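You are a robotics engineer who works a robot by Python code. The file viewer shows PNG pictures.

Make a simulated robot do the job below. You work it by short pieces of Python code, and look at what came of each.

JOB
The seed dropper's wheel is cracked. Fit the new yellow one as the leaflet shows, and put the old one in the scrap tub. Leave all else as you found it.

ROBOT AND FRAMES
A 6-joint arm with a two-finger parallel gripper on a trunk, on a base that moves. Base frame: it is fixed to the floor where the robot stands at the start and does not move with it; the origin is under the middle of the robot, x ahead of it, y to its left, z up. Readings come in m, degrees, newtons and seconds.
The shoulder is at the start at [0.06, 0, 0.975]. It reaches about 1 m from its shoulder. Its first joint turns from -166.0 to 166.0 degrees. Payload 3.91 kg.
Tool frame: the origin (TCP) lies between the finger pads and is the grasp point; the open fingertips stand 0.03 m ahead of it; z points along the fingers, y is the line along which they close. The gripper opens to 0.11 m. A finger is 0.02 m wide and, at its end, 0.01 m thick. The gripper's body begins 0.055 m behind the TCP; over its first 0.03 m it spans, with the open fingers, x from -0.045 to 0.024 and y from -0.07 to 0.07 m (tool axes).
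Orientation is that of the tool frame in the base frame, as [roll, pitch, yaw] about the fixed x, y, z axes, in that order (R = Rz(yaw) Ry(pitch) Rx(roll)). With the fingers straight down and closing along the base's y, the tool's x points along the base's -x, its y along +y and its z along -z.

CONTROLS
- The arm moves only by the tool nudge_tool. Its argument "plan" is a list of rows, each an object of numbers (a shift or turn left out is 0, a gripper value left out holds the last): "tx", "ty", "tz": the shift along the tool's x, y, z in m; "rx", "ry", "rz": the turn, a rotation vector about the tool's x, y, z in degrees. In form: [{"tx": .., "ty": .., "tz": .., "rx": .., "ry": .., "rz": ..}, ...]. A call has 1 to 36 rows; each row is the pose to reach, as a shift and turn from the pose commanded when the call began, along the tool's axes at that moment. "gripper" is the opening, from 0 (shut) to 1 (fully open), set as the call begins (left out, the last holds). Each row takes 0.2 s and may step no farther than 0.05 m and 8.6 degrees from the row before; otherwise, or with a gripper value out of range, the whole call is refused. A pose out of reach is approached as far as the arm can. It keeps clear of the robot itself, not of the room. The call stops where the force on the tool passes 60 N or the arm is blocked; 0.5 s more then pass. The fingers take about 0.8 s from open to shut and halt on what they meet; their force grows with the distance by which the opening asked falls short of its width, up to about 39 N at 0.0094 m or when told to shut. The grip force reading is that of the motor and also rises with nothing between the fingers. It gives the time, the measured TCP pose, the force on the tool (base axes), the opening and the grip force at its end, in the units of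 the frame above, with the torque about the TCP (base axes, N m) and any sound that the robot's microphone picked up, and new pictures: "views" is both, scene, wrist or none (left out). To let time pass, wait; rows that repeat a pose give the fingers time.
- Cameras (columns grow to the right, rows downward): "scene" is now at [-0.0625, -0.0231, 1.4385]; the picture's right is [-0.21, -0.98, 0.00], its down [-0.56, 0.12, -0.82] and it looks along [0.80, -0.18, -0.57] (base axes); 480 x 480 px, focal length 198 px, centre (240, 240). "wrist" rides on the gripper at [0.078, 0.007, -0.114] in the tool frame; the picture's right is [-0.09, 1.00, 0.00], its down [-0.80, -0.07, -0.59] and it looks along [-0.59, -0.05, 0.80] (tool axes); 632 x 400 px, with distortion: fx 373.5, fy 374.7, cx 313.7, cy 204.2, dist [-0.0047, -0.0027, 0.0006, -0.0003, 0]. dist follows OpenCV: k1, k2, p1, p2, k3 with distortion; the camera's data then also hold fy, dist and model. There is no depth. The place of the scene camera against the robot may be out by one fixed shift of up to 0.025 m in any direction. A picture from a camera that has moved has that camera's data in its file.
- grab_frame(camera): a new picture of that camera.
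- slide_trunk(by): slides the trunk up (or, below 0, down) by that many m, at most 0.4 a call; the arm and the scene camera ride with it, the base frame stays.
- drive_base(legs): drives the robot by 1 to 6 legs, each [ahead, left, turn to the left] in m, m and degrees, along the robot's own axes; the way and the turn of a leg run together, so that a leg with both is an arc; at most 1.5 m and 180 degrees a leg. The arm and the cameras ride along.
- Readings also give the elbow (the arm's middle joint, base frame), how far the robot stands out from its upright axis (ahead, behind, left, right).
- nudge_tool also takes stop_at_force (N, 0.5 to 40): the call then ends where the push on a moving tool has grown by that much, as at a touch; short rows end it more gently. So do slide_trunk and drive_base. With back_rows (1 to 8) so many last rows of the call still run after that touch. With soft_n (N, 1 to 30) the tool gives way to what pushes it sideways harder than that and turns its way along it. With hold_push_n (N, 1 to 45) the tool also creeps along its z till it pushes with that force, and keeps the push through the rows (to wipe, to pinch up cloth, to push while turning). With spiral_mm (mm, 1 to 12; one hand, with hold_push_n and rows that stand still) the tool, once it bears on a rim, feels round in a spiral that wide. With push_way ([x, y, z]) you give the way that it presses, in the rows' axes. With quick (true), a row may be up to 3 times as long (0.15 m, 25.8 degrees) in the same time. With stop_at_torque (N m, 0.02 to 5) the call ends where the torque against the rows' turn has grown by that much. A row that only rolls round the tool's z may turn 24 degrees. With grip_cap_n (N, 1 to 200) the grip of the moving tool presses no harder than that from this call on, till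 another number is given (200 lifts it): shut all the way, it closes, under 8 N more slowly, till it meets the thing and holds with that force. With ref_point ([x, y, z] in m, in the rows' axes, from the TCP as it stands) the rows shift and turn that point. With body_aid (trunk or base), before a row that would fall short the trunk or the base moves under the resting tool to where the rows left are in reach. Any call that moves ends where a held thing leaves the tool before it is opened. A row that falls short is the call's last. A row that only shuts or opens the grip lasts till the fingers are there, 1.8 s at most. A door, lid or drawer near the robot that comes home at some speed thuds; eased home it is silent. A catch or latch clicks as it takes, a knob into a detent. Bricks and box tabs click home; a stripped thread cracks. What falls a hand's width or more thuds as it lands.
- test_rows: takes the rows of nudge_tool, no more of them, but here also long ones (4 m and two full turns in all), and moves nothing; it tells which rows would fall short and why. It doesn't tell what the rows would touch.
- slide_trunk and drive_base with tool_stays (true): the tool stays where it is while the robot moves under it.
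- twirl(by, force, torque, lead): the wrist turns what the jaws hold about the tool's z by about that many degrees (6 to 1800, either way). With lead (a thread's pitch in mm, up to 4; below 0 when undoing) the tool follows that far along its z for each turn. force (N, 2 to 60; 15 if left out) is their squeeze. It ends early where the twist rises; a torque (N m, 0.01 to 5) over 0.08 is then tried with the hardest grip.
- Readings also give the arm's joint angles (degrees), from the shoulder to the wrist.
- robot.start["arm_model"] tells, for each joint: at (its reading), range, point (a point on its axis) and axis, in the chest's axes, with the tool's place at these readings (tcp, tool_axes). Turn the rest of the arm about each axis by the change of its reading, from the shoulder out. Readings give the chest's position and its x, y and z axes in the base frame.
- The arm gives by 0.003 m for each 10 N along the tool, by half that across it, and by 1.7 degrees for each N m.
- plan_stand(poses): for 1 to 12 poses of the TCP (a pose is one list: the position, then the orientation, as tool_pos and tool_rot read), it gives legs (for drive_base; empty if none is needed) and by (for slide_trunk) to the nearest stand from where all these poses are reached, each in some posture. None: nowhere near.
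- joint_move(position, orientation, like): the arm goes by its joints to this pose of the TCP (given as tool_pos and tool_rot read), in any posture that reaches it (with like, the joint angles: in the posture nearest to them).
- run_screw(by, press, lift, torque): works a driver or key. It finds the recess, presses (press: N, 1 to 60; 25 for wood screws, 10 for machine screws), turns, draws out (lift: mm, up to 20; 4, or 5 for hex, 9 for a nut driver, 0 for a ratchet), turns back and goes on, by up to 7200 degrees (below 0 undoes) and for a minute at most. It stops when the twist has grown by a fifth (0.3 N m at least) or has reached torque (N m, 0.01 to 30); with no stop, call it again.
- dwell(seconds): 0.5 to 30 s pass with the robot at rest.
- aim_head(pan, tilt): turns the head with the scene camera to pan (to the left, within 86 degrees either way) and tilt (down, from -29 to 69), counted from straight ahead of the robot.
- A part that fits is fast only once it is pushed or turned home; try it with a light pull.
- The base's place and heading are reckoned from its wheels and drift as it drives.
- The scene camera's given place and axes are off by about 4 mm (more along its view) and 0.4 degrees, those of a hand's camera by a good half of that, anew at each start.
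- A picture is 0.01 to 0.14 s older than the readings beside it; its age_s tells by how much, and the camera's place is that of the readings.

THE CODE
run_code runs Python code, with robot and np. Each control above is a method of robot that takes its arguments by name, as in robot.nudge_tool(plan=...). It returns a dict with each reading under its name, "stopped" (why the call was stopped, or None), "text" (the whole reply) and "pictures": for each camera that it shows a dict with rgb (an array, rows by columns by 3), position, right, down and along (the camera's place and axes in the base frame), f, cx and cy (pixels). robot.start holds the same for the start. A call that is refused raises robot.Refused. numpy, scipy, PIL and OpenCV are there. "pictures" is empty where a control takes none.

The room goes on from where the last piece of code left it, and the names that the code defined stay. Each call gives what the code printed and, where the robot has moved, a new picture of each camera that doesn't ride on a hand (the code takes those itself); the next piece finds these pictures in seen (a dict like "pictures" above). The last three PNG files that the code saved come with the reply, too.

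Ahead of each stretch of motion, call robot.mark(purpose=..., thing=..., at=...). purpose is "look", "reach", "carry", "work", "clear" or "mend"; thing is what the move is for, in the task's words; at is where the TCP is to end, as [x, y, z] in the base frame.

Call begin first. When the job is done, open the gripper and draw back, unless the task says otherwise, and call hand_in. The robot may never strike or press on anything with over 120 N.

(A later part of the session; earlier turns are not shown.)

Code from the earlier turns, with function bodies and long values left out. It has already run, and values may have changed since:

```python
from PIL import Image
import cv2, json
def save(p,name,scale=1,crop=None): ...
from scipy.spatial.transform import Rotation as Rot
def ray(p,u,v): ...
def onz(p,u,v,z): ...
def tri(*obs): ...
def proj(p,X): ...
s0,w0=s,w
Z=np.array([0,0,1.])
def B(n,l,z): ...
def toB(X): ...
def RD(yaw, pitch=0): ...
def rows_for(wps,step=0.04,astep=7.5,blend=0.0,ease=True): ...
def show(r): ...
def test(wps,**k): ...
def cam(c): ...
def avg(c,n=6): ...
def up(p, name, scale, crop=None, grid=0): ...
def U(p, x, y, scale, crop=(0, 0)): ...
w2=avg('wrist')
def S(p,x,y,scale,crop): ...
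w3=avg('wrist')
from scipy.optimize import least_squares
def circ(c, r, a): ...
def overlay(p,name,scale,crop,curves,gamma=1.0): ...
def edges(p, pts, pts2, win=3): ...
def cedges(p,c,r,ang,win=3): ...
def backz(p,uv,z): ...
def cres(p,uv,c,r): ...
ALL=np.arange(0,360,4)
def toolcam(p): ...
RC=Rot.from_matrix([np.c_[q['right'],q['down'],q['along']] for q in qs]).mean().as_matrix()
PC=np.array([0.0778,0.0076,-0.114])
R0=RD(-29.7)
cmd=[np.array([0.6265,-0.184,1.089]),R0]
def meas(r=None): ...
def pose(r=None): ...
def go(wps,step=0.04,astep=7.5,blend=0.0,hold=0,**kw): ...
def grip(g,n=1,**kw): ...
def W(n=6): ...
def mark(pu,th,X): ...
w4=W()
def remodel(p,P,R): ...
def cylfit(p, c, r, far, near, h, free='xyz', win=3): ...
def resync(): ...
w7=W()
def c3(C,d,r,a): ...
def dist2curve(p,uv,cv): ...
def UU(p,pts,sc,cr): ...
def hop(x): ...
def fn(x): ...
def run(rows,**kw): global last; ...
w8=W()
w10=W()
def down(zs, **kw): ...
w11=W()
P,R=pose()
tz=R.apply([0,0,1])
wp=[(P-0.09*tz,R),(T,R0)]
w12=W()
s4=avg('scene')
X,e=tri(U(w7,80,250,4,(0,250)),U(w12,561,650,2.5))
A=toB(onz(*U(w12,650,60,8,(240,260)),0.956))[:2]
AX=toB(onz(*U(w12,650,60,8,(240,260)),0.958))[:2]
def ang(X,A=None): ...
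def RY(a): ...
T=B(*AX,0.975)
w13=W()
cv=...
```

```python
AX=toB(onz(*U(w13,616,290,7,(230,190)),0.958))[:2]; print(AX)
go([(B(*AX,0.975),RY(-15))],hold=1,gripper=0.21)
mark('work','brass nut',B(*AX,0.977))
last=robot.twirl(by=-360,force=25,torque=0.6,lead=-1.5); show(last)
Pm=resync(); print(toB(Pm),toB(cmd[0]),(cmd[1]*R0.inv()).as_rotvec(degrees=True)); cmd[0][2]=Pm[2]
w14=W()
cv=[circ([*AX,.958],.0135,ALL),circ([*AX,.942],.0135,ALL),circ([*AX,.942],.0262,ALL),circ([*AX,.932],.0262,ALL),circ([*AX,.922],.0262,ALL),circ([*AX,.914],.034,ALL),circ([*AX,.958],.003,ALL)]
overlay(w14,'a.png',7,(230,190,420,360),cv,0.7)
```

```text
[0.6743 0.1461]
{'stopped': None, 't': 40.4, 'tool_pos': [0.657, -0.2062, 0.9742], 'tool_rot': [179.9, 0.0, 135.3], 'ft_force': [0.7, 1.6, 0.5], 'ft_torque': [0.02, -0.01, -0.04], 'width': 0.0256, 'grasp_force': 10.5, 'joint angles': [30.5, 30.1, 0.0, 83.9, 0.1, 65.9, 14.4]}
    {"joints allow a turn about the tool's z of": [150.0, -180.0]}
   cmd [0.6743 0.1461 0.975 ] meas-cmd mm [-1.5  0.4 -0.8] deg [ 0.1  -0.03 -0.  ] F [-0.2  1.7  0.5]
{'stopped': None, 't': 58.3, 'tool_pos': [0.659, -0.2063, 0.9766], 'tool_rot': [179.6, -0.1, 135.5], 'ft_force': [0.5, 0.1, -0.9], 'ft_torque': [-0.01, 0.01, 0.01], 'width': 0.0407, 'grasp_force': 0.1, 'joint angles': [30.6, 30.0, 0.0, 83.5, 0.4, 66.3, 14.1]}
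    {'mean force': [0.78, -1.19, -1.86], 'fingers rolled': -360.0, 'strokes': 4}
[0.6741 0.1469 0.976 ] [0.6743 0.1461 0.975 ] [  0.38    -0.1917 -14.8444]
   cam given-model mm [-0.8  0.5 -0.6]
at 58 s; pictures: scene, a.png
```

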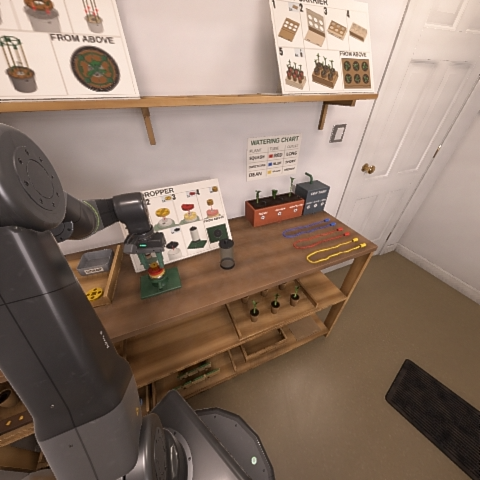

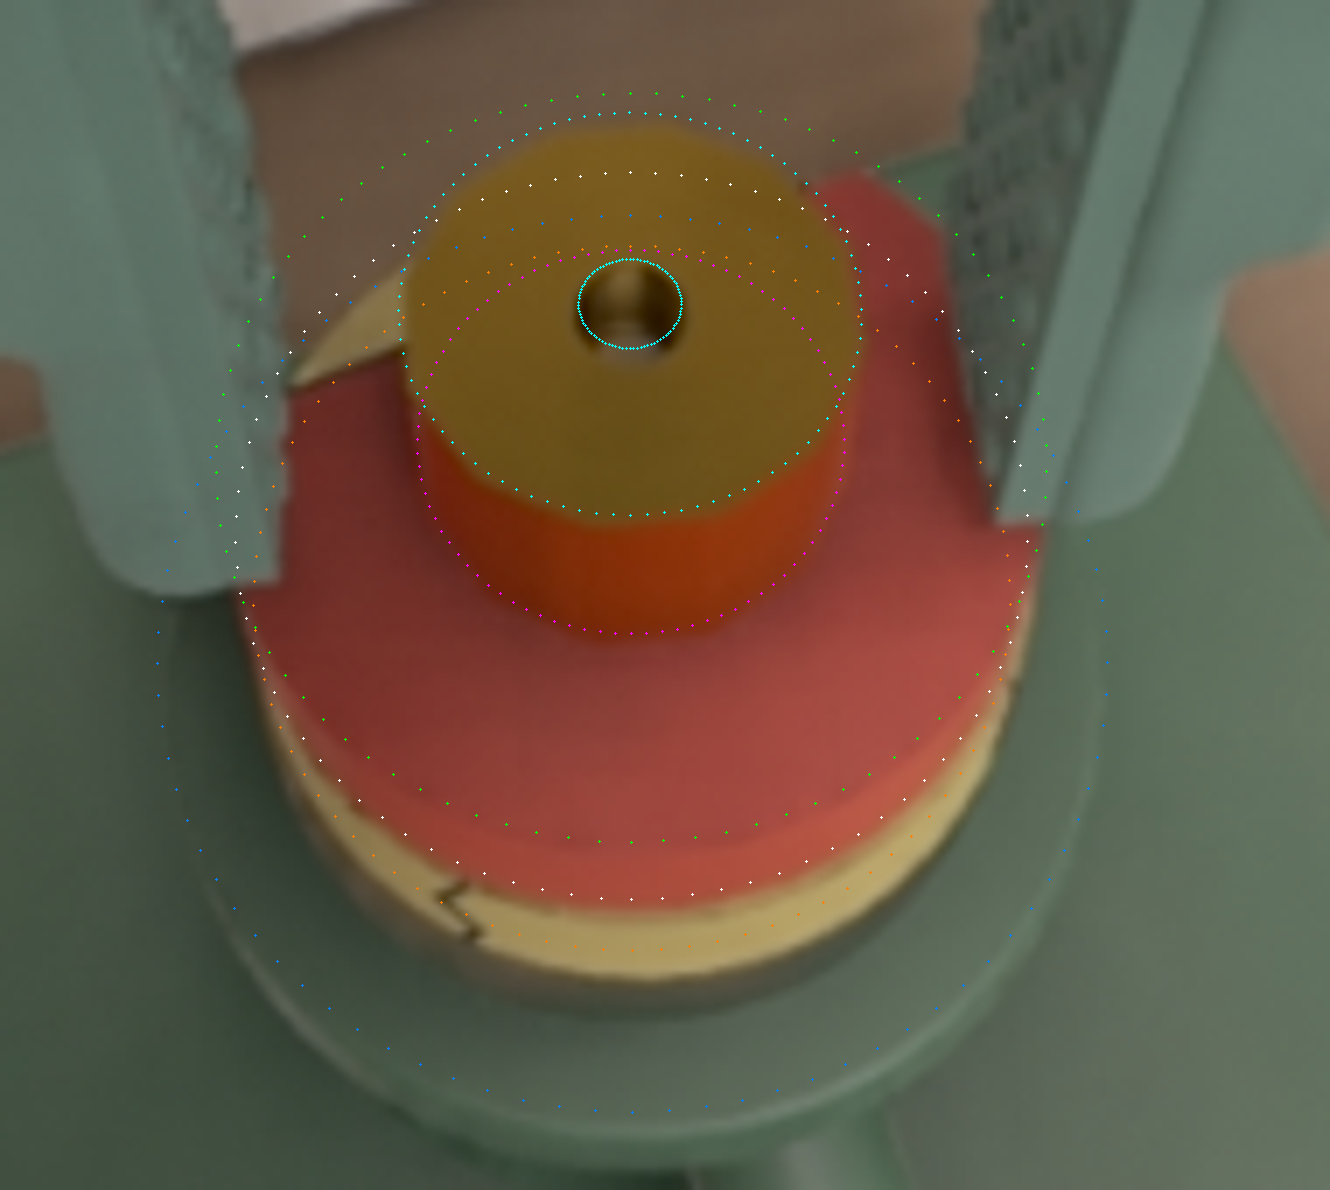

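```python
def crop(p,c,sc,g=0.6):
    a=np.clip(np.asarray(p['rgb'],float),0,255); a=255*(a/255)**g
    im=Image.fromarray(a.astype(np.uint8)).rotate(180).crop(c); return np.array(im.resize((int(im.width*sc),int(im.height*sc)),Image.BICUBIC))
Image.fromarray(np.hstack([crop(w13,(303,216,333,246),24),crop(w14,(305,219,335,249),24)])).save('a.png')
def nutstate(p,zn=0.958):
    a=cylfit(p,[*AX,0.922],0.0262,[],np.arange(125,236,4),0,'xy',3)
    b=cylfit(p,[*AX,zn],0.0033,np.arange(-130,131,10),[],0,'xyr',3)
    c=cylfit(p,[*AX,zn],0.0133,np.arange(0,360,6),[],0,'xyr',3)
    o=np.array(p['position']); d=B(*c[0])-o; X=B(*a[0]); t=((X-o)[:2]@d[:2])/(d[:2]@d[:2])
    print(a,b,c,'nut top z',(o+t*d)[2])
nutstate(w13);nutstate(w14)
print(last['text'])
```

```text
(array([0.6733, 0.1462, 0.922 ]), 0.0262, 0.003) (array([0.6743, 0.1462, 0.958 ]), np.float64(0.0032836599533040997), 0.043) (array([0.6743, 0.1462, 0.958 ]), np.float64(0.013398058073741349), 0.104) nut top z 0.9594940109211935
(array([0.6726, 0.1462, 0.922 ]), 0.0262, 0.046) (array([0.6737, 0.1463, 0.958 ]), np.float64(0.003238909843966236), 0.04) (array([0.6736, 0.1462, 0.958 ]), np.float64(0.013314630100754265), 0.106) nut top z 0.9595580867877331
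t: 58.3
tool_pos: [0.659, -0.2063, 0.9766]
tool_rot: [179.6, -0.1, 135.5]
ft_force: [0.5, 0.1, -0.9]
mean force: [0.78, -1.19, -1.86]
ft_torque: [-0.01, 0.01, 0.01]
width: 0.0407
grasp_force: 0.1
joint angles: [30.6, 30.0, 0.0, 83.5, 0.4, 66.3, 14.1]
elbow: [0.4223, 0.0079, 1.3741]
trunk travel left (down, up): [-0.39, 0.15]
robot x, y, heading: [0.2135, 0.0906, 0.3]
stands out: [0.53, 0.28, 0.28, 0.358]
chest position: [0.2159, 0.0915, 0.9753]
chest axes: [[1.0, 0.0039, -0.0008], [-0.0039, 1.0, 0.0009], [0.0008, -0.0009, 1.0]]
head pan, tilt: [-51.9, 37.9]
fingers rolled: -360.0
strokes: 4
at 58 s; pictures: a.png
```

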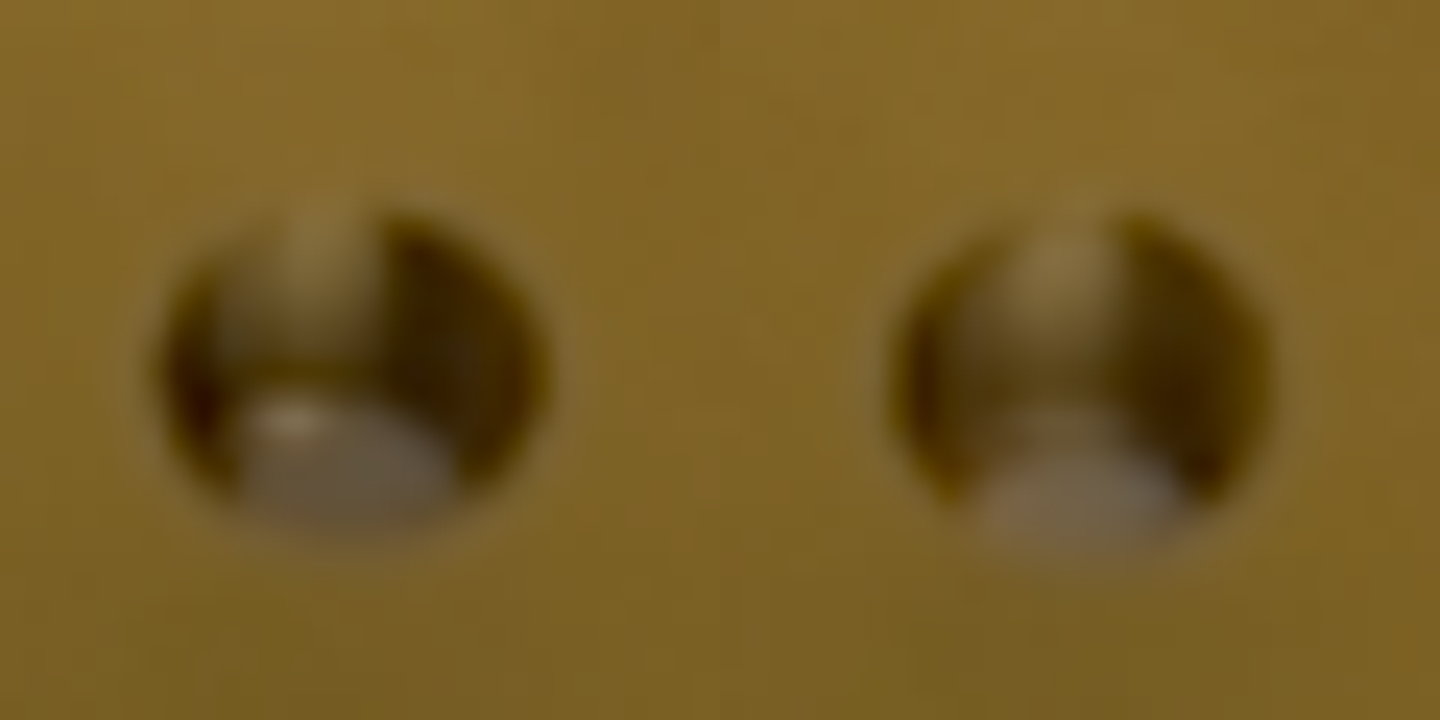

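```python
up(w13,'a.png',2.5);up(w14,'b.png',2.5)
def gray(p): return cv2.cvtColor(np.clip(255*(np.asarray(p['rgb'],float)/255)**0.7,0,255).astype(np.uint8),cv2.COLOR_RGB2GRAY)
def vert(p,c):
    a=np.arange(0,360,2.); e=cedges(p,c,0.0133,a,2); X=backz(p,e,c[2])[:,:2]-c[:2]; r=np.linalg.norm(X,axis=1); th=np.arctan2(X[:,1],X[:,0])
    k=np.abs(r-np.median(r))<0.0006; z=np.sum((r[k]-r[k].mean())*np.exp(12j*th[k])); return np.degrees(np.angle(z))/12
print(vert(w13,np.array([0.6743,0.1462,0.958])),vert(w14,np.array([0.6736,0.1462,0.958])))
```

```text
0.6957362333654628 0.7278179897943219
at 58 s; pictures: a.png, b.png
```

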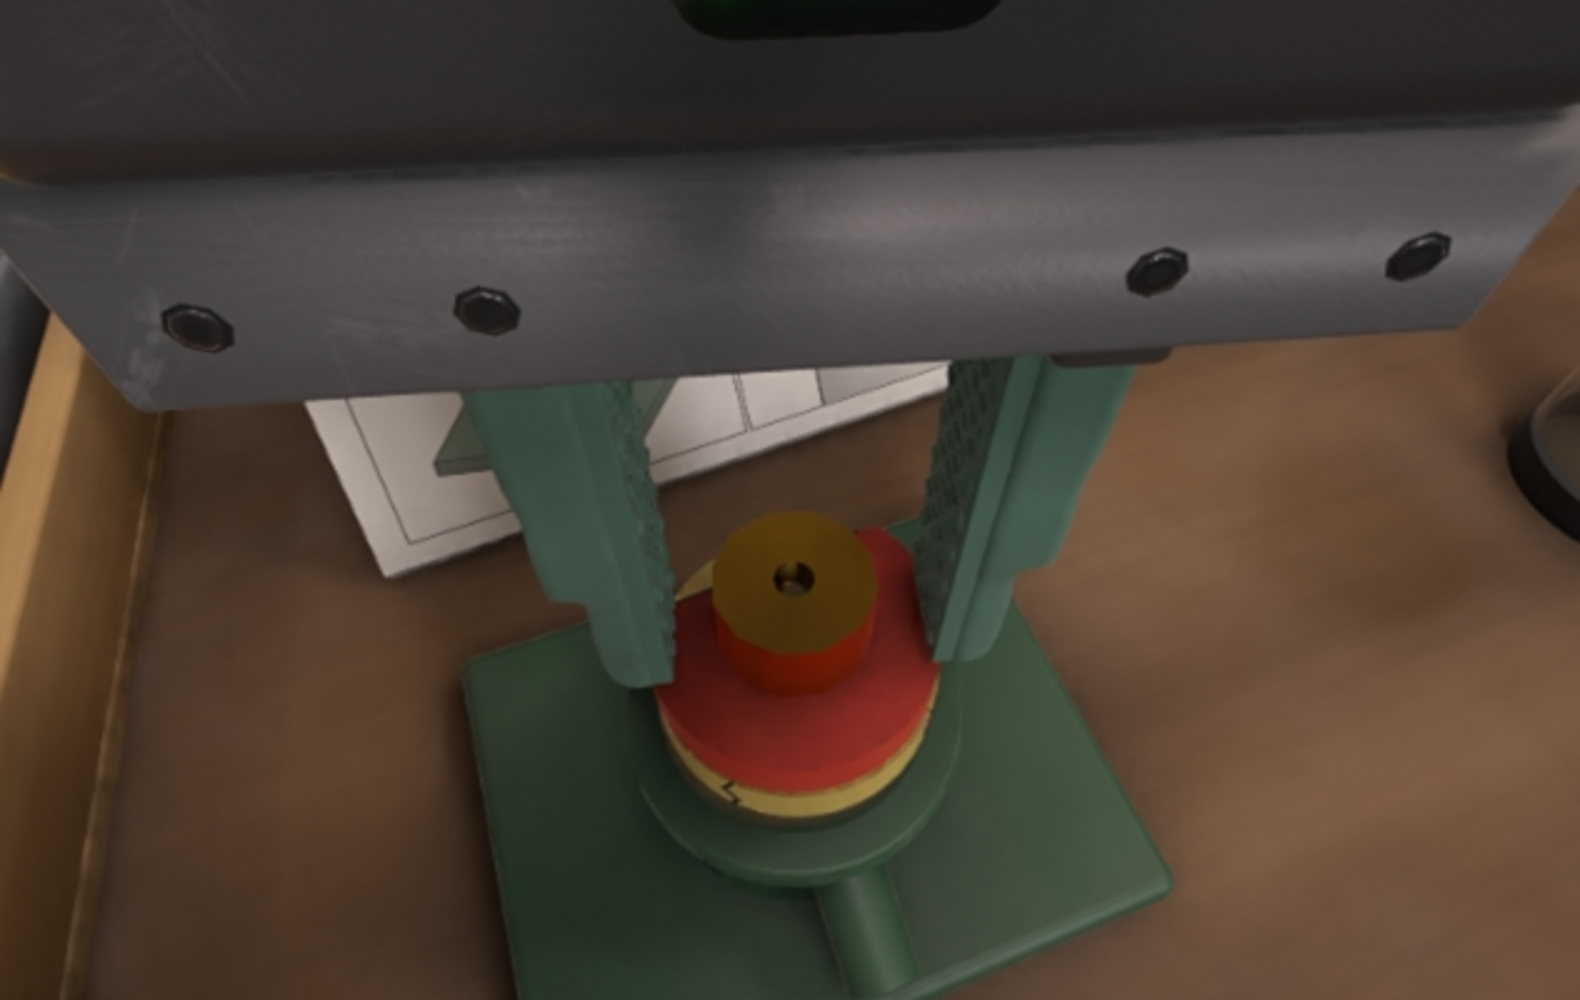

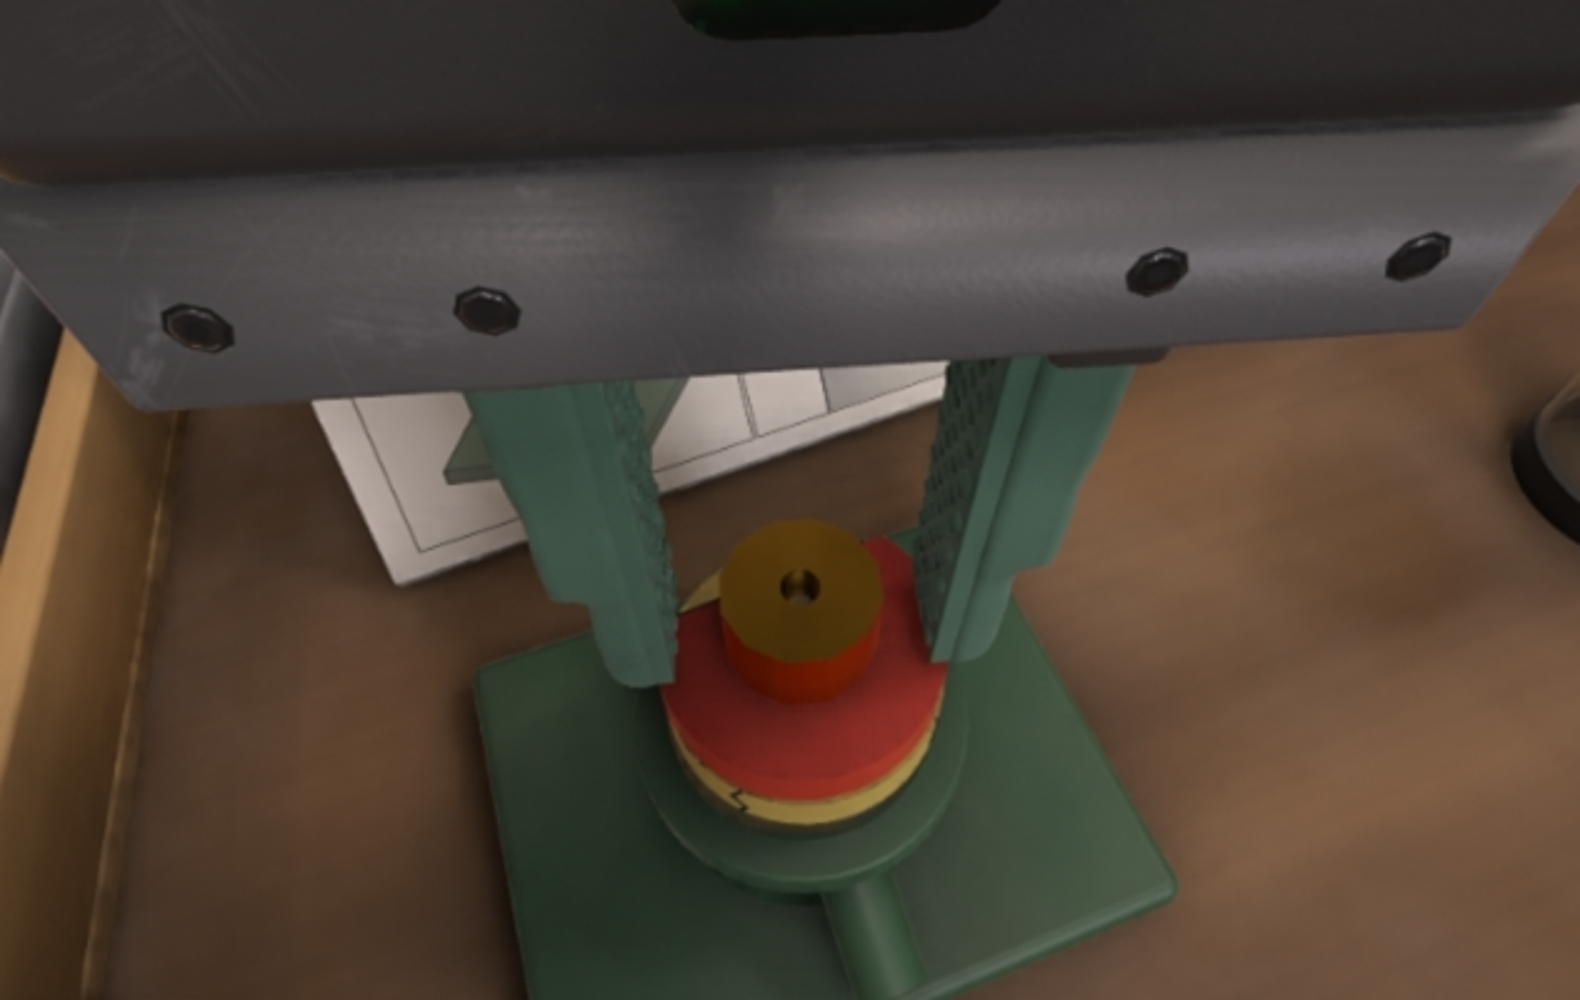

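```python
def seg(a,b,n=20):
    t=np.linspace(0,1,n)[:,None]; P=a+(b-a)*t; return P,P+(b-a)*0.005
def arc(c,r,a): return circ(c,r,a),circ(c,r,np.array(a)+.5)
def snap(p,m,win=3):
    e,_=edges(p,m[0],m[1],win); P=np.array([onz(p,u,v,z) for (u,v),z in zip(e,m[0][:,2])]); return P,P+(m[1]-m[0])
def cat(ms): return np.vstack([m[0] for m in ms]),np.vstack([m[1] for m in ms])
def reg(p,m,rotw=0.3,wins=(5,3,2)):
    P0,Rr=p['tool']; x=np.zeros(6)
    mk=lambda x: remodel(p,P0+x[:3]*1e-3,Rot.from_rotvec(x[3:],degrees=True)*Rr)
    for win in wins:
        q=mk(x); e,st=edges(q,m[0],m[1],win); uv=proj(q,m[0]); t=proj(q,m[1])-uv; t/=np.linalg.norm(t,axis=1)[:,None]; nn=np.c_[t[:,1],-t[:,0]]
        f=least_squares(lambda x:np.r_[((proj(mk(x),m[0])-e)*nn).sum(1),x[3:]*rotw],x,loss='cauchy',f_scale=0.3); x=f.x
    print('   reg dP mm',toB(x[:3]).round(2),'dR',toB(x[3:]).round(2),'res',np.median(np.abs(f.fun)).round(2))
    return mk(x)
def ln(p,a,b,z,n=15,sc=2.5,cr=(0,0)): return seg(onz(*U(p,*a,sc,cr),z),onz(*U(p,*b,sc,cr),z),n)
M13=snap(w13,cat([ln(w13,(466,690),(515,980),.871),ln(w13,(480,657),(575,626),.871),ln(w13,(1030,630),(1160,860),.871),ln(w13,(960,985),(1160,899),.866),ln(w13,(320,432),(380,560),.87),ln(w13,(400,574),(510,536),.862),ln(w13,(680,479),(930,395),.862),arc([*AX,.906],.034,np.arange(130,170,3)),arc([*AX,.914],.0262,np.arange(120,190,3)),arc([*AX,.922],.0262,np.arange(110,220,3))]))
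q=reg(w14,M13)
for nm,m in dict(nut=arc([*AX,.958],.0133,np.arange(0,360,4)),hole=arc([*AX,.958],.0033,np.r_[30:130:8,230:330:8]),red=arc([*AX,.932],.0262,np.arange(110,220,3))).items():
    m=snap(w13,m); e,st=edges(q,m[0],m[1],3); uv=proj(q,m[0]); t=proj(q,m[1])-uv; t/=np.linalg.norm(t,axis=1)[:,None]; nn=np.c_[t[:,1],-t[:,0]]
    f=least_squares(lambda x:((proj(q,m[0]+B(0,x[0],x[1])*1e-3)-e)*nn).sum(1),[0,0],loss='cauchy',f_scale=.3); print(nm,f.x)
```

```text
reg dP mm [0.12 0.26 1.9 ] dR [-0.06 -0.14 -0.11] res 0.1
nut [0.0588 0.9293]
hole [0.114 0.996]
red [-0.0212 -0.0208]
at 58 s; pictures: none, as the robot has not moved
```

```python
mark('work','brass nut',B(*AX,0.982))
last=robot.twirl(by=-1800,force=20,torque=0.3,lead=-1.0); show(last)
Pm=resync(); print(toB(Pm),toB(cmd[0]),(cmd[1]*R0.inv()).as_rotvec(degrees=True)); cmd[0][2]=Pm[2]
w15=W(); up(w15,'a.png',2.5)
```

```text
{'stopped': 'it has come off its thread and is still held', 't': 104.9, 'tool_pos': [0.6594, -0.2057, 0.985], 'tool_rot': [-180.0, 0.3, -63.9], 'ft_force': [-0.4, -0.2, -0.2], 'ft_torque': [-0.01, 0.0, 0.01], 'width': 0.0256, 'grasp_force': 19.0, 'joint angles': [30.4, 29.5, 0.0, 83.0, 0.2, 67.7, -146.3]}
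    {'fingers rolled': -1240.0, 'strokes': 8}
[0.6748 0.1486 0.9851] [0.6743 0.1461 0.976 ] [  0.2508  -0.3082 145.7595]
   cam given-model mm [0.6 3.1 0.1]
at 105 s; pictures: scene, a.png
```

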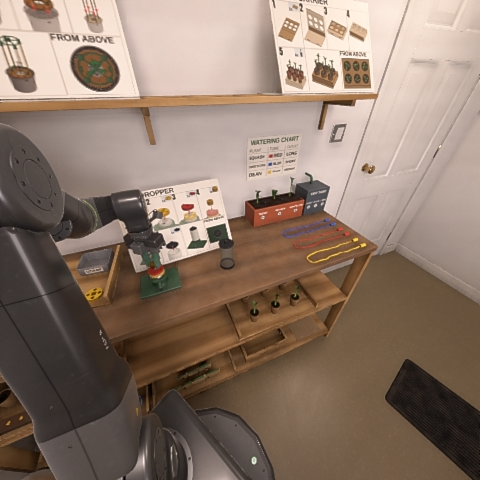

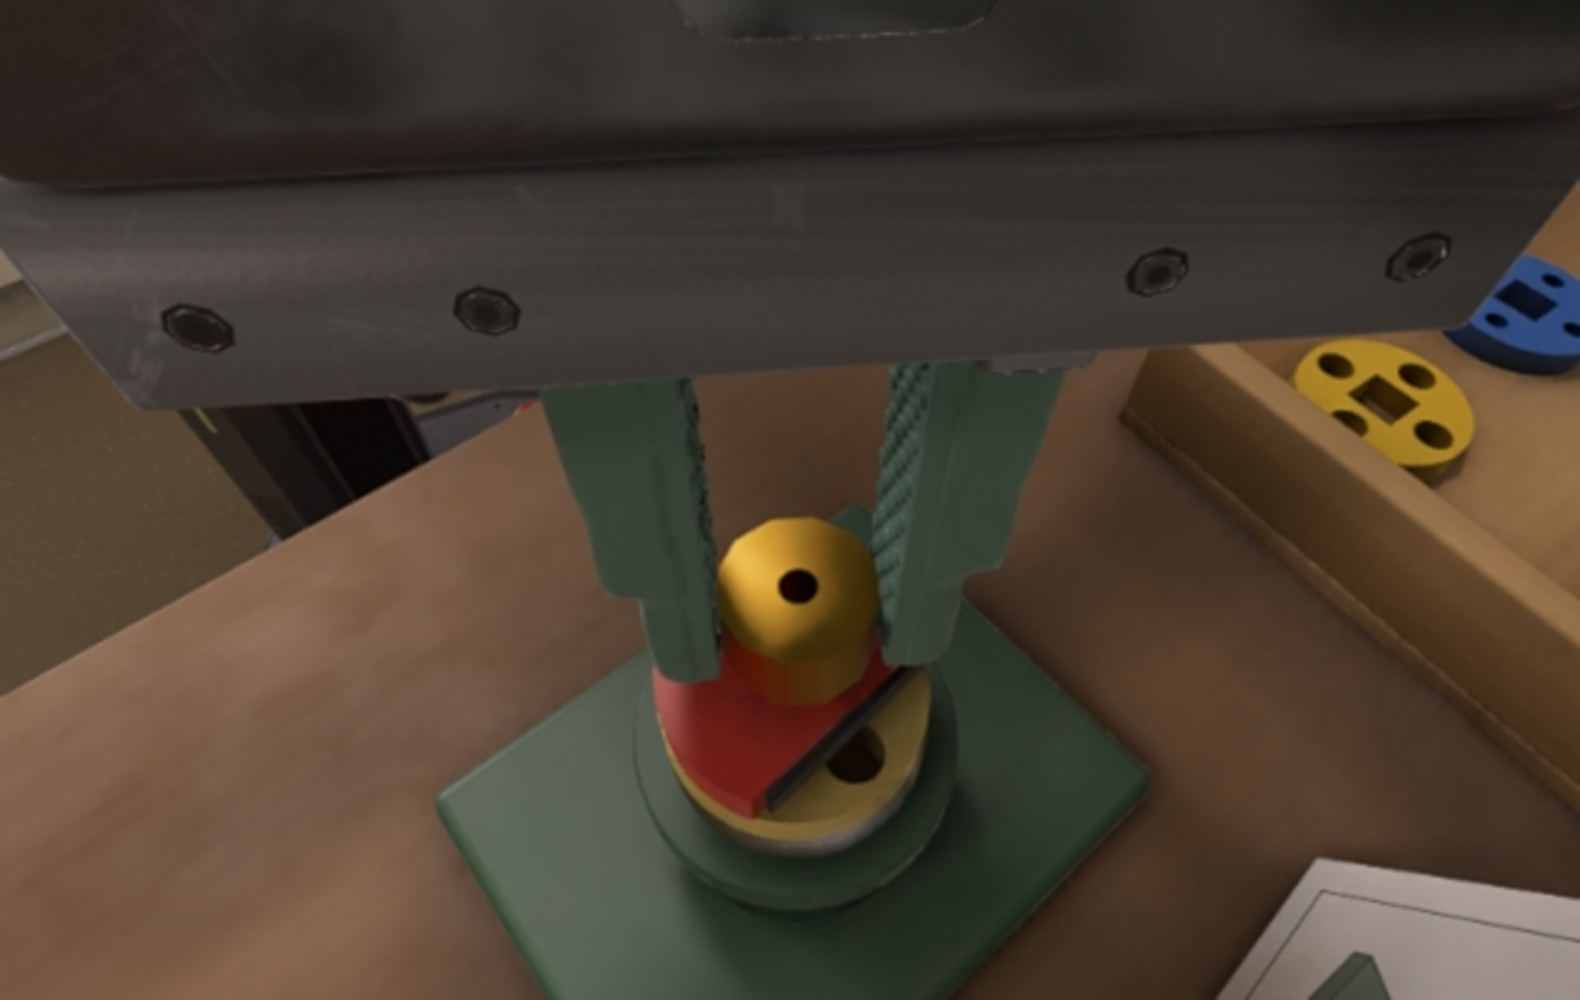

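```python
cmd[0]=B(0.6750,0.1480,0.9852)
w15=remodel(w15,*pose())
NUT=np.array([0.615,0.015])
P,R=pose()
mark('carry','brass nut',B(*NUT,0.894))
go([(P+0.024*Z,RY(135)),(B(0.65,0.085,1.005),RY(85)),(B(*NUT,0.945),RY(15)),(B(*NUT,0.906),RY(0))],step=0.02,astep=8,blend=0.016)
w16=W(); up(w16,'a.png',2.5)
if not last['stopped']:
    down(np.r_[0.902,np.arange(0.899,0.884,-0.002)],stop_at_force=3)
    w17=W(); up(w17,'b.png',7,(230,190,420,360))
```

```text
{'stopped': None, 't': 109.3, 'tool_pos': [0.5408, -0.2903, 0.905], 'tool_rot': [179.9, 0.0, 150.2], 'ft_force': [-0.5, -0.1, -1.0], 'ft_torque': [0.05, 0.01, 0.0], 'width': 0.0255, 'grasp_force': 37.6, 'joint angles': [47.5, 33.9, 0.0, 91.5, 0.2, 54.7, -17.6]}
    {"joints allow a turn about the tool's z of": [190.0, -150.0]}
   cmd [0.615 0.015 0.906] meas-cmd mm [-1.4  0.8 -1. ] deg [ 0.1 -0.  -0.1] F [-0.4 -0.3 -1. ]
   cam given-model mm [ 0.2 -1.5 -2.1]
{'stopped': "stopped in row 6: the force on the tool changed by as much as was asked; the commanded pose now lies on the row's line, as far along as the tool got", 't': 111.0, 'tool_pos': [0.5406, -0.2909, 0.8941], 'tool_rot': [179.8, 0.0, 150.3], 'ft_force': [0.3, 0.1, -1.2], 'ft_torque': [-0.01, 0.01, 0.01], 'width': 0.0255, 'grasp_force': 37.7, 'joint angles': [47.6, 34.8, 0.0, 92.1, 0.2, 53.1, -17.8]}
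    {"joints allow a turn about the tool's z of": [190.0, -150.0], 'stopped in row 6': "the force on the tool changed by as much as was asked; the commanded pose now lies on the row's line, as far along as the tool got"}
   cmd [0.615 0.015 0.885] meas-cmd mm [-1.3  0.2  9.1] deg [0.2 0.  0. ] F [ 0.2  0.2 -1.2]
   cmd reset [0.615  0.015  0.8934]
   cam given-model mm [ 0.1 -0.2 -0.7]
at 111 s; pictures: scene, a.png, b.png
```

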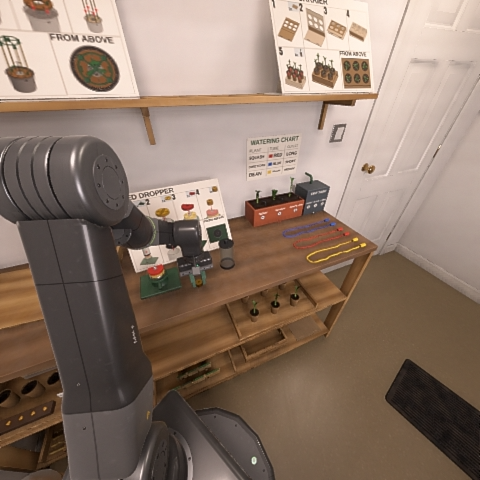

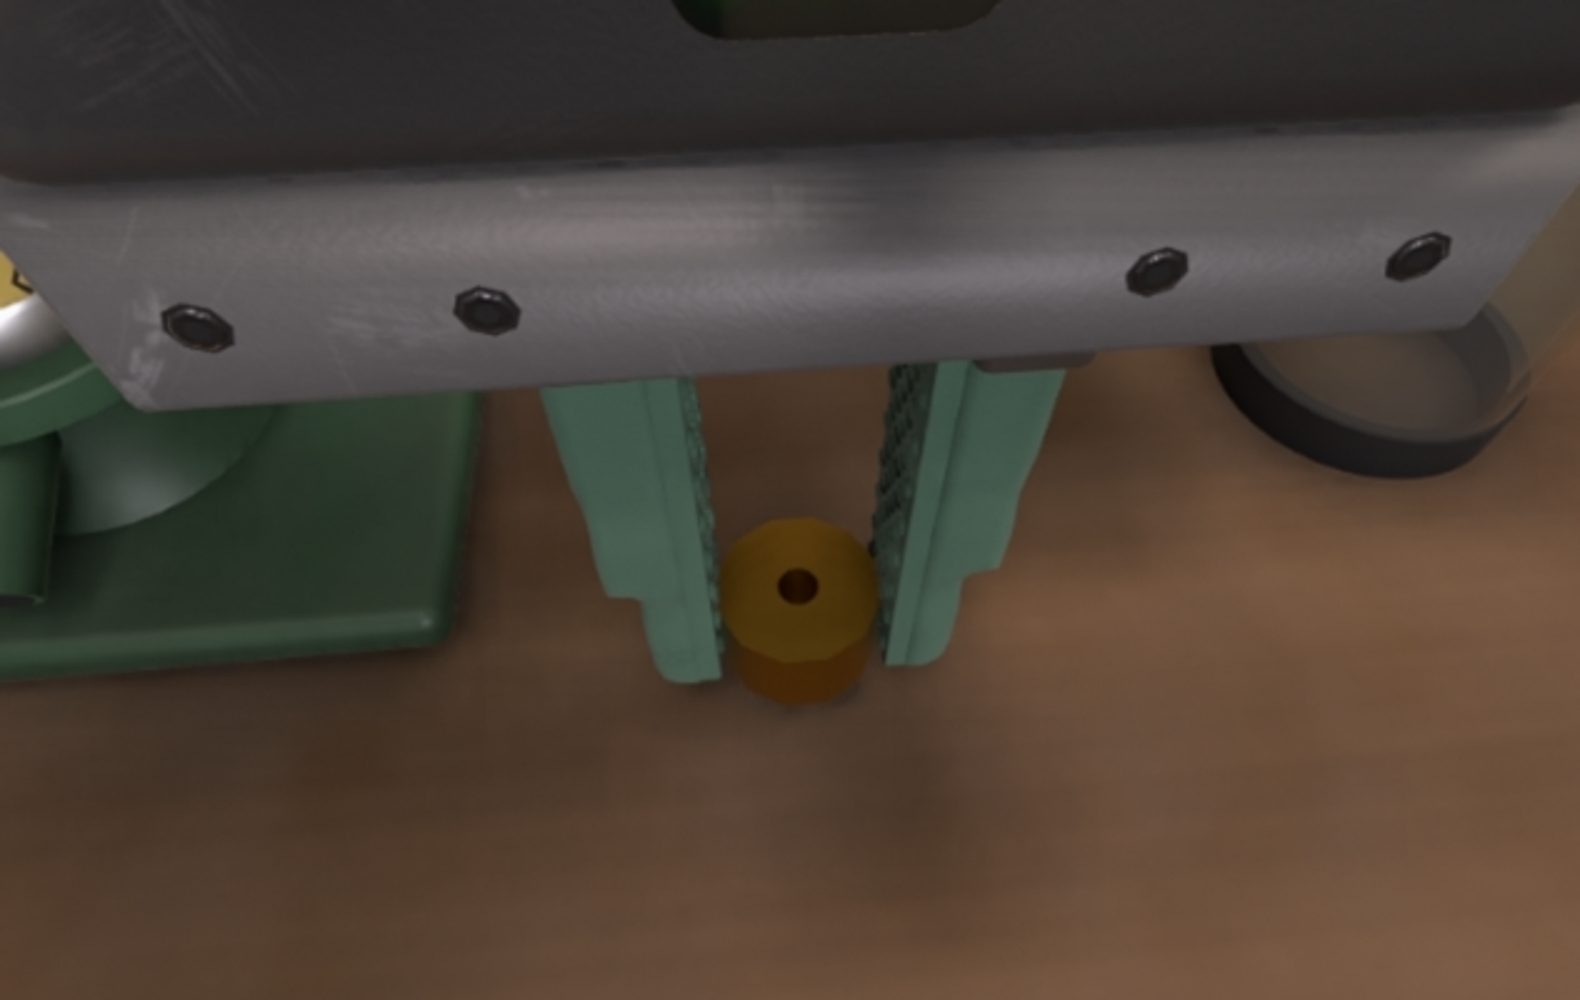

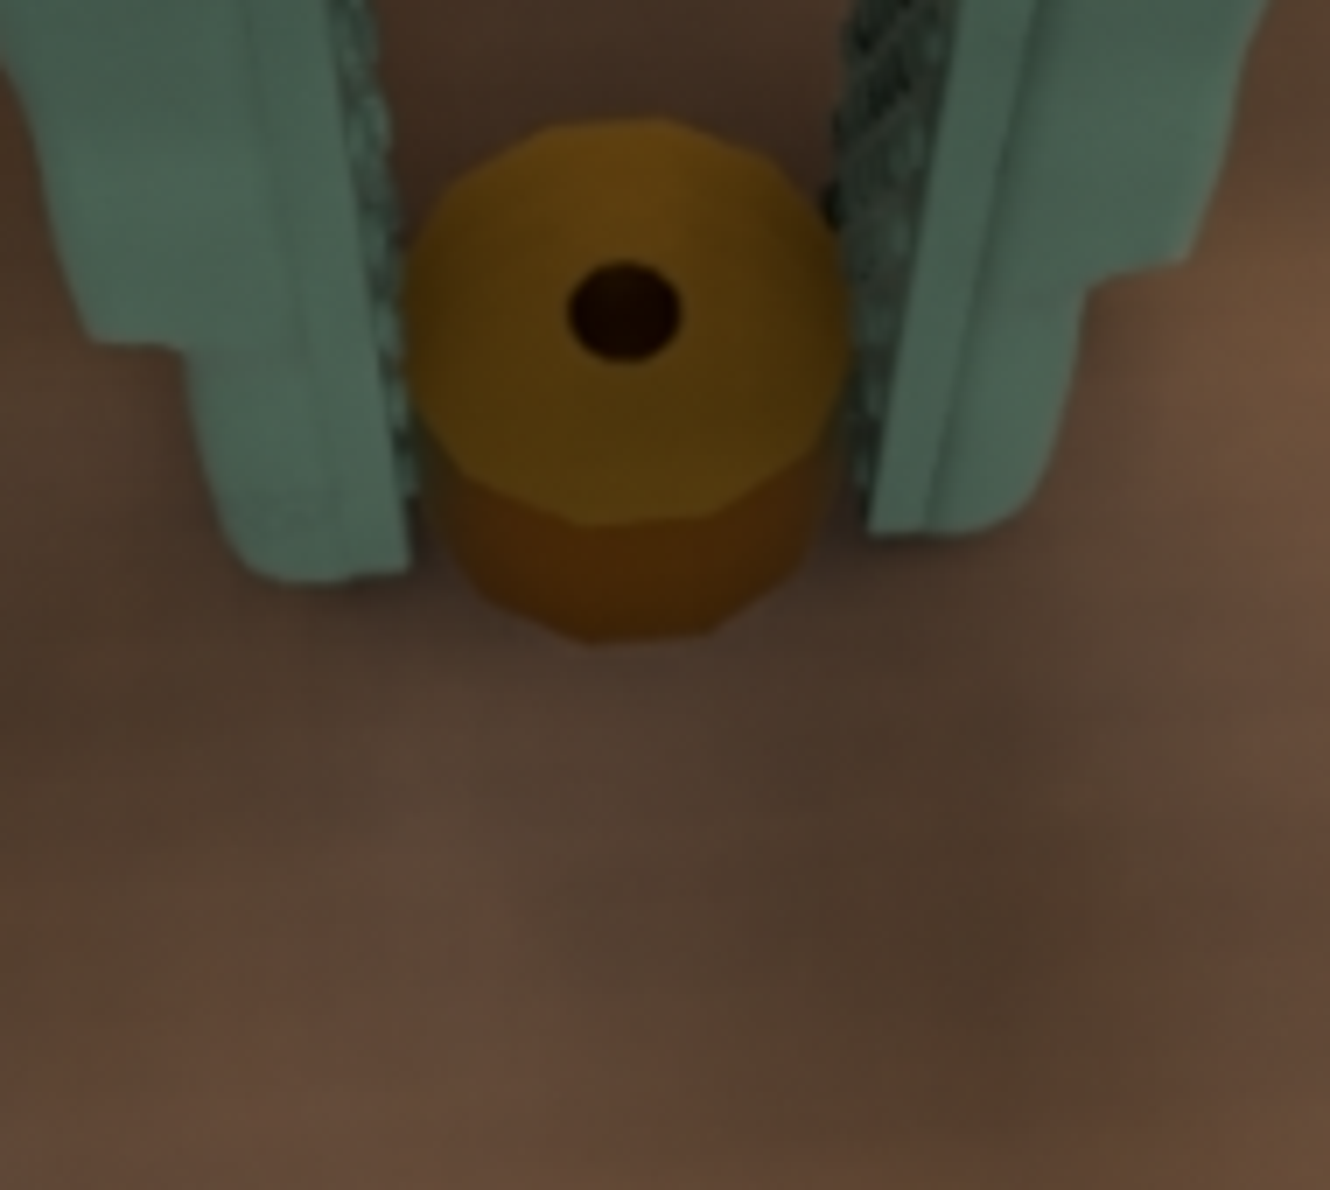

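```python
nutpose=pose()
mark('clear','brass nut',B(*NUT,0.93))
grip(0.61,1)
w18=W()
mark('reach','red plate',B(0.6745,0.147,0.962))
go([(B(*NUT,0.94),R0),(B(0.65,0.075,1.005),R0),(B(0.6745,0.147,1.0),R0)],step=0.035,blend=0.022)
w19=W(); up(w19,'a.png',9,(245,225,405,365))
```

```text
{'stopped': None, 't': 112.2, 'tool_pos': [0.5405, -0.2923, 0.894], 'tool_rot': [179.9, 0.1, 150.3], 'ft_force': [-0.7, -0.1, -0.7], 'ft_torque': [0.02, 0.0, 0.01], 'width': 0.0674, 'grasp_force': 0.1, 'joint angles': [47.6, 34.9, 0.0, 92.2, 0.2, 52.8, -17.8]}
    {'mean force': [0.1, 0.18, -0.23], "joints allow a turn about the tool's z of": [190.0, -150.0]}
   cmd [0.615  0.015  0.8934] meas-cmd mm [-0.7 -1.1  0.6] deg [ 0.1 -0.1  0. ] F [-0.6 -0.4 -0.7]
   cam given-model mm [ 0.3 -2.1 -0.2]
{'stopped': None, 't': 114.3, 'tool_pos': [0.6585, -0.2052, 1.0007], 'tool_rot': [180.0, 0.1, 150.3], 'ft_force': [0.0, -0.8, -0.3], 'ft_torque': [-0.01, 0.02, 0.0], 'width': 0.0674, 'grasp_force': 0.0, 'joint angles': [30.3, 28.2, 0.0, 81.9, 0.0, 69.7, -0.4]}
    {"joints allow a turn about the tool's z of": [170.0, -170.0]}
   cmd [0.6745 0.147  1.    ] meas-cmd mm [-0.8  1.   0.7] deg [ 0.  -0.1  0. ] F [ 0.4 -0.7 -0.3]
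   cam given-model mm [-0.5  0.5 -0.2]
at 114 s; pictures: scene, a.png
```

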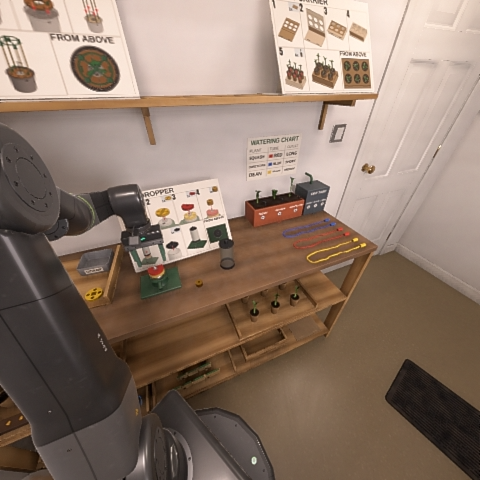

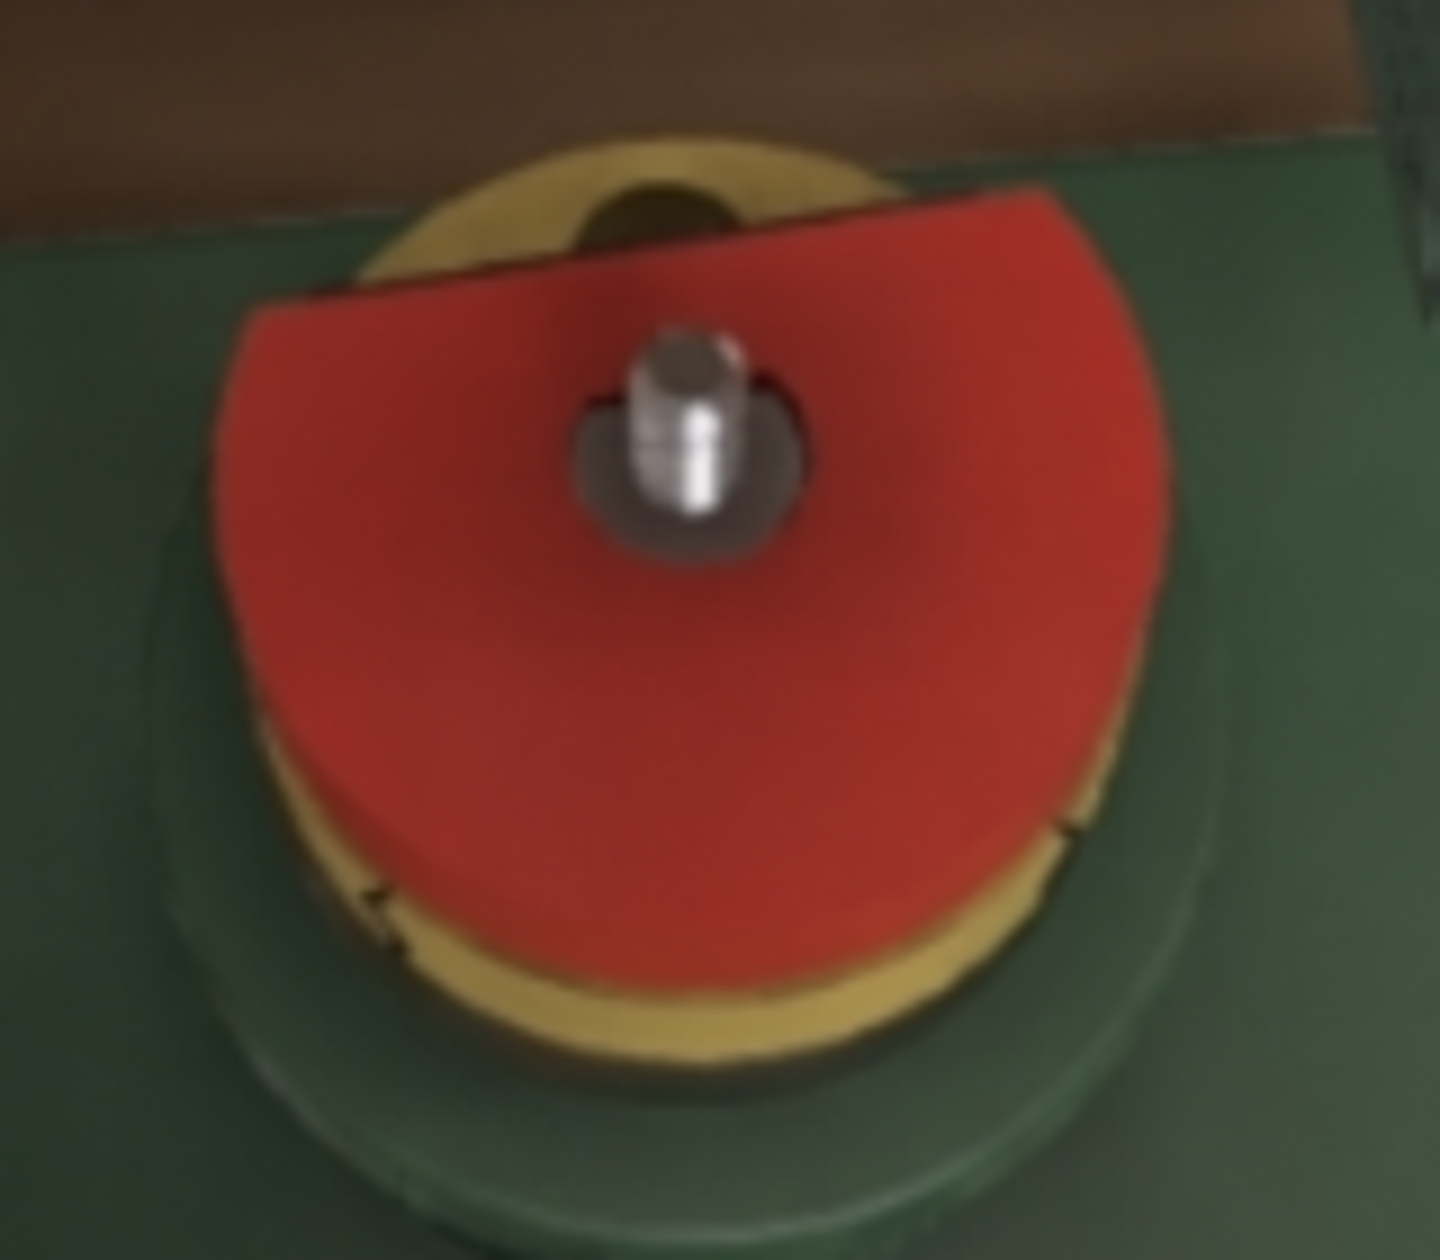

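```python
TC=dict(w19); TC['position']=PC; TC['right'],TC['down'],TC['along']=RC.T
def intool(p):
    q=dict(p); q['position']=PC; q['right'],q['down'],q['along']=RC.T; return q
tiles=[];res=[]
for p,wd in [(w4,.040),(w13,.0414),(w19,.0674),(w3,.072),(w12,.0855),(w8,.0877),(w2,.1099),(w0,.1099),(w7,.003),(w17,.0255)]:
    q=intool(p); row=[wd]; col=[]
    for sgn in (1,-1):
        y=sgn*(wd*1.017+0.002)/2
        m=seg(np.array([0.0100,y,0.029]),np.array([0.0103,y,0.022]),8)
        e,st=edges(q,*m,2); ys=[onz(q,u,v,z)[1] for (u,v),z in zip(e,m[0][:,2])]; row.append(np.median(ys))
        uv=proj(q,[0.01,y,0.03])[0]; x0,y0=int(632-uv[0])-10,int(400-uv[1])-14
        overlay(q,'t.png',7,(x0,y0,x0+20,y0+22),[e],0.7); col.append(np.array(Image.open('t.png')))
    res.append(row); tiles.append(np.vstack(col))
res=np.array(res); print(np.c_[res,res[:,1]-res[:,2]-res[:,0]])
print(np.polyfit(res[:8,0],res[:8,1]-res[:8,2],1))
Image.fromarray(np.hstack(tiles)).save('t.png')
```

```text
[[ 0.04    0.0209 -0.021   0.002 ]
 [ 0.0414  0.0215 -0.0217  0.0018]
 [ 0.0674  0.0352 -0.035   0.0028]
 [ 0.072   0.0375 -0.0374  0.0029]
 [ 0.0855  0.0444 -0.0443  0.0031]
 [ 0.0877  0.0455 -0.0455  0.0033]
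 [ 0.1099  0.0567 -0.0569  0.0037]
 [ 0.1099  0.0568 -0.0567  0.0036]
 [ 0.003   0.0033 -0.0033  0.0036]
 [ 0.0255  0.0138 -0.0136  0.0019]]
[1.0254 0.001 ]
at 114 s; pictures: t.png
```

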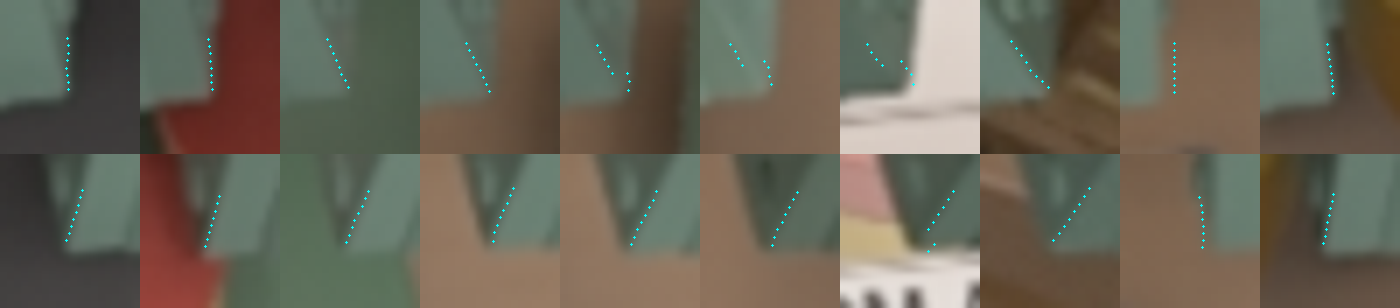

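```python
views=dict(w2=(w2,[0.5269,-0.2576,1.1163]),w3=(w3,[0.6266,-0.184,1.0885]),w4=(w4,[0.658,-0.2076,1.0541]),w7=(w7,[0.5954,-0.3473,1.0347]),w10=(w10,[0.5319,-0.4308,0.9663]),w11=(w11,[0.5301,-0.4306,0.9348]),w12=(w12,[0.6541,-0.2003,1.0188]),w13=(w13,[0.6565,-0.2064,0.9738]),w14=(w14,[0.659,-0.2063,0.9766]),w15=(w15,[0.6594,-0.2057,0.985]))
obs=dict(BL=dict(w3=(591,568),w4=(551,614),w7=(72,659),w12=(542,541),w13=(411,544),w14=(419,552),w15=(1323,891)),
BR=dict(w2=(1336,950),w3=(1485,450),w7=(1246,503),w10=(287,939),w11=(263,803)),
yf=dict(w3=(201,709),w4=(87,786),w12=(38,716),w15=(1433,436)),yr=dict(w3=(232,756),w4=(118,844),w12=(70,775)),
yn=dict(w3=(164,805),w4=(33,906),w15=(1334,366)),yl=dict(w3=(134,755),w15=(1416,376)),
dv=dict(w12=(838,503),w13=(750,430),w14=(756,437),w7=(385,615)),
rc=dict(w7=(211,810),w12=(892,632),w13=(878,527),w14=(884,535),w15=(757,796)),
nh=dict(w7=(33.7,869),w12=(803,668.7),w13=(795,578.6),w3=(798.5,672.5)))
vn=list(views);pn=list(obs);pri={}
for k,(p,m) in views.items():
    g=p.get('given',p); Rc=Rot.from_matrix(np.c_[g['right'],g['down'],g['along']]@RC.T); R=Rot.concatenate([Rc,p['tool'][1]]).mean()
    pri[k]=((np.array(m)+np.array(g['position'])-R.apply([0.0772,0.0066,-0.1137]))/2,R)
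X0=[tri(*[U(remodel(views[v][0],*pri[v]),*xy,2.5) for v,xy in obs[k].items()])[0] for k in pn]
def fn(x):
    pc=PC+x[:3]*1e-3; rc=Rot.from_rotvec(x[3:6],degrees=True).as_matrix()@RC; out=[x[:3]/3,x[3:6]/0.25,[x[6]/0.4]]; cams={}
    for i,v in enumerate(vn):
        d=x[7+6*i:13+6*i]; P=pri[v][0]+d[:3]*1e-3; R=Rot.from_rotvec(d[3:],degrees=True)*pri[v][1]
        q={k:w19[k] for k in('f','fy','cx','cy','dist')}; q['f']*=1+x[6]/100;q['fy']*=1+x[6]/100; q['position']=P+R.apply(pc); q['right'],q['down'],q['along']=(R.as_matrix()@rc).T; cams[v]=q
        out+=[d[:3]/0.6,d[3:]/0.08]
    for j,k in enumerate(pn):
        X=X0[j]+x[7+6*len(vn)+3*j:][:3]*1e-3
        for v,xy in obs[k].items(): out.append((proj(cams[v],X)[0]-U(None,*xy,2.5)[1:])/0.5)
    return np.concatenate(out)
f=least_squares(fn,np.zeros(7+6*len(vn)+3*len(pn)),loss='soft_l1'); C=np.linalg.inv(f.jac.T@f.jac)
print('PC',PC+f.x[:3]*1e-3,'rot',f.x[3:6],'f%',f.x[6],'sd',np.sqrt(np.diag(C))[:7],'rms',np.sqrt((f.fun**2).mean()))
PT={k:toB(X0[j]+f.x[7+6*len(vn)+3*j:][:3]*1e-3) for j,k in enumerate(pn)}; print(PT); fba=f
```

```text
PC [ 0.0771  0.0084 -0.1134] rot [ 0.0711 -0.1048 -0.1259] f% 0.12760998325688253 sd [0.8227 0.5165 2.1681 0.0867 0.1448 0.1478 0.3397] rms 0.4318008591153541
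{'BL': array([0.7686, 0.2262, 0.8715]), 'BR': array([ 0.7966, -0.1769,  0.8718]), 'yf': array([0.715 , 0.3644, 0.8796]), 'yr': array([0.6957, 0.3478, 0.8807]), 'yn': array([0.6797, 0.3666, 0.8806]), 'yl': array([0.6988, 0.3827, 0.8807]), 'dv': array([0.7747, 0.1261, 0.8732]), 'rc': array([0.6891, 0.126 , 0.9407]), 'nh': array([0.6742, 0.1481, 0.9569])}
at 114 s; pictures: none, as the robot has not moved
```

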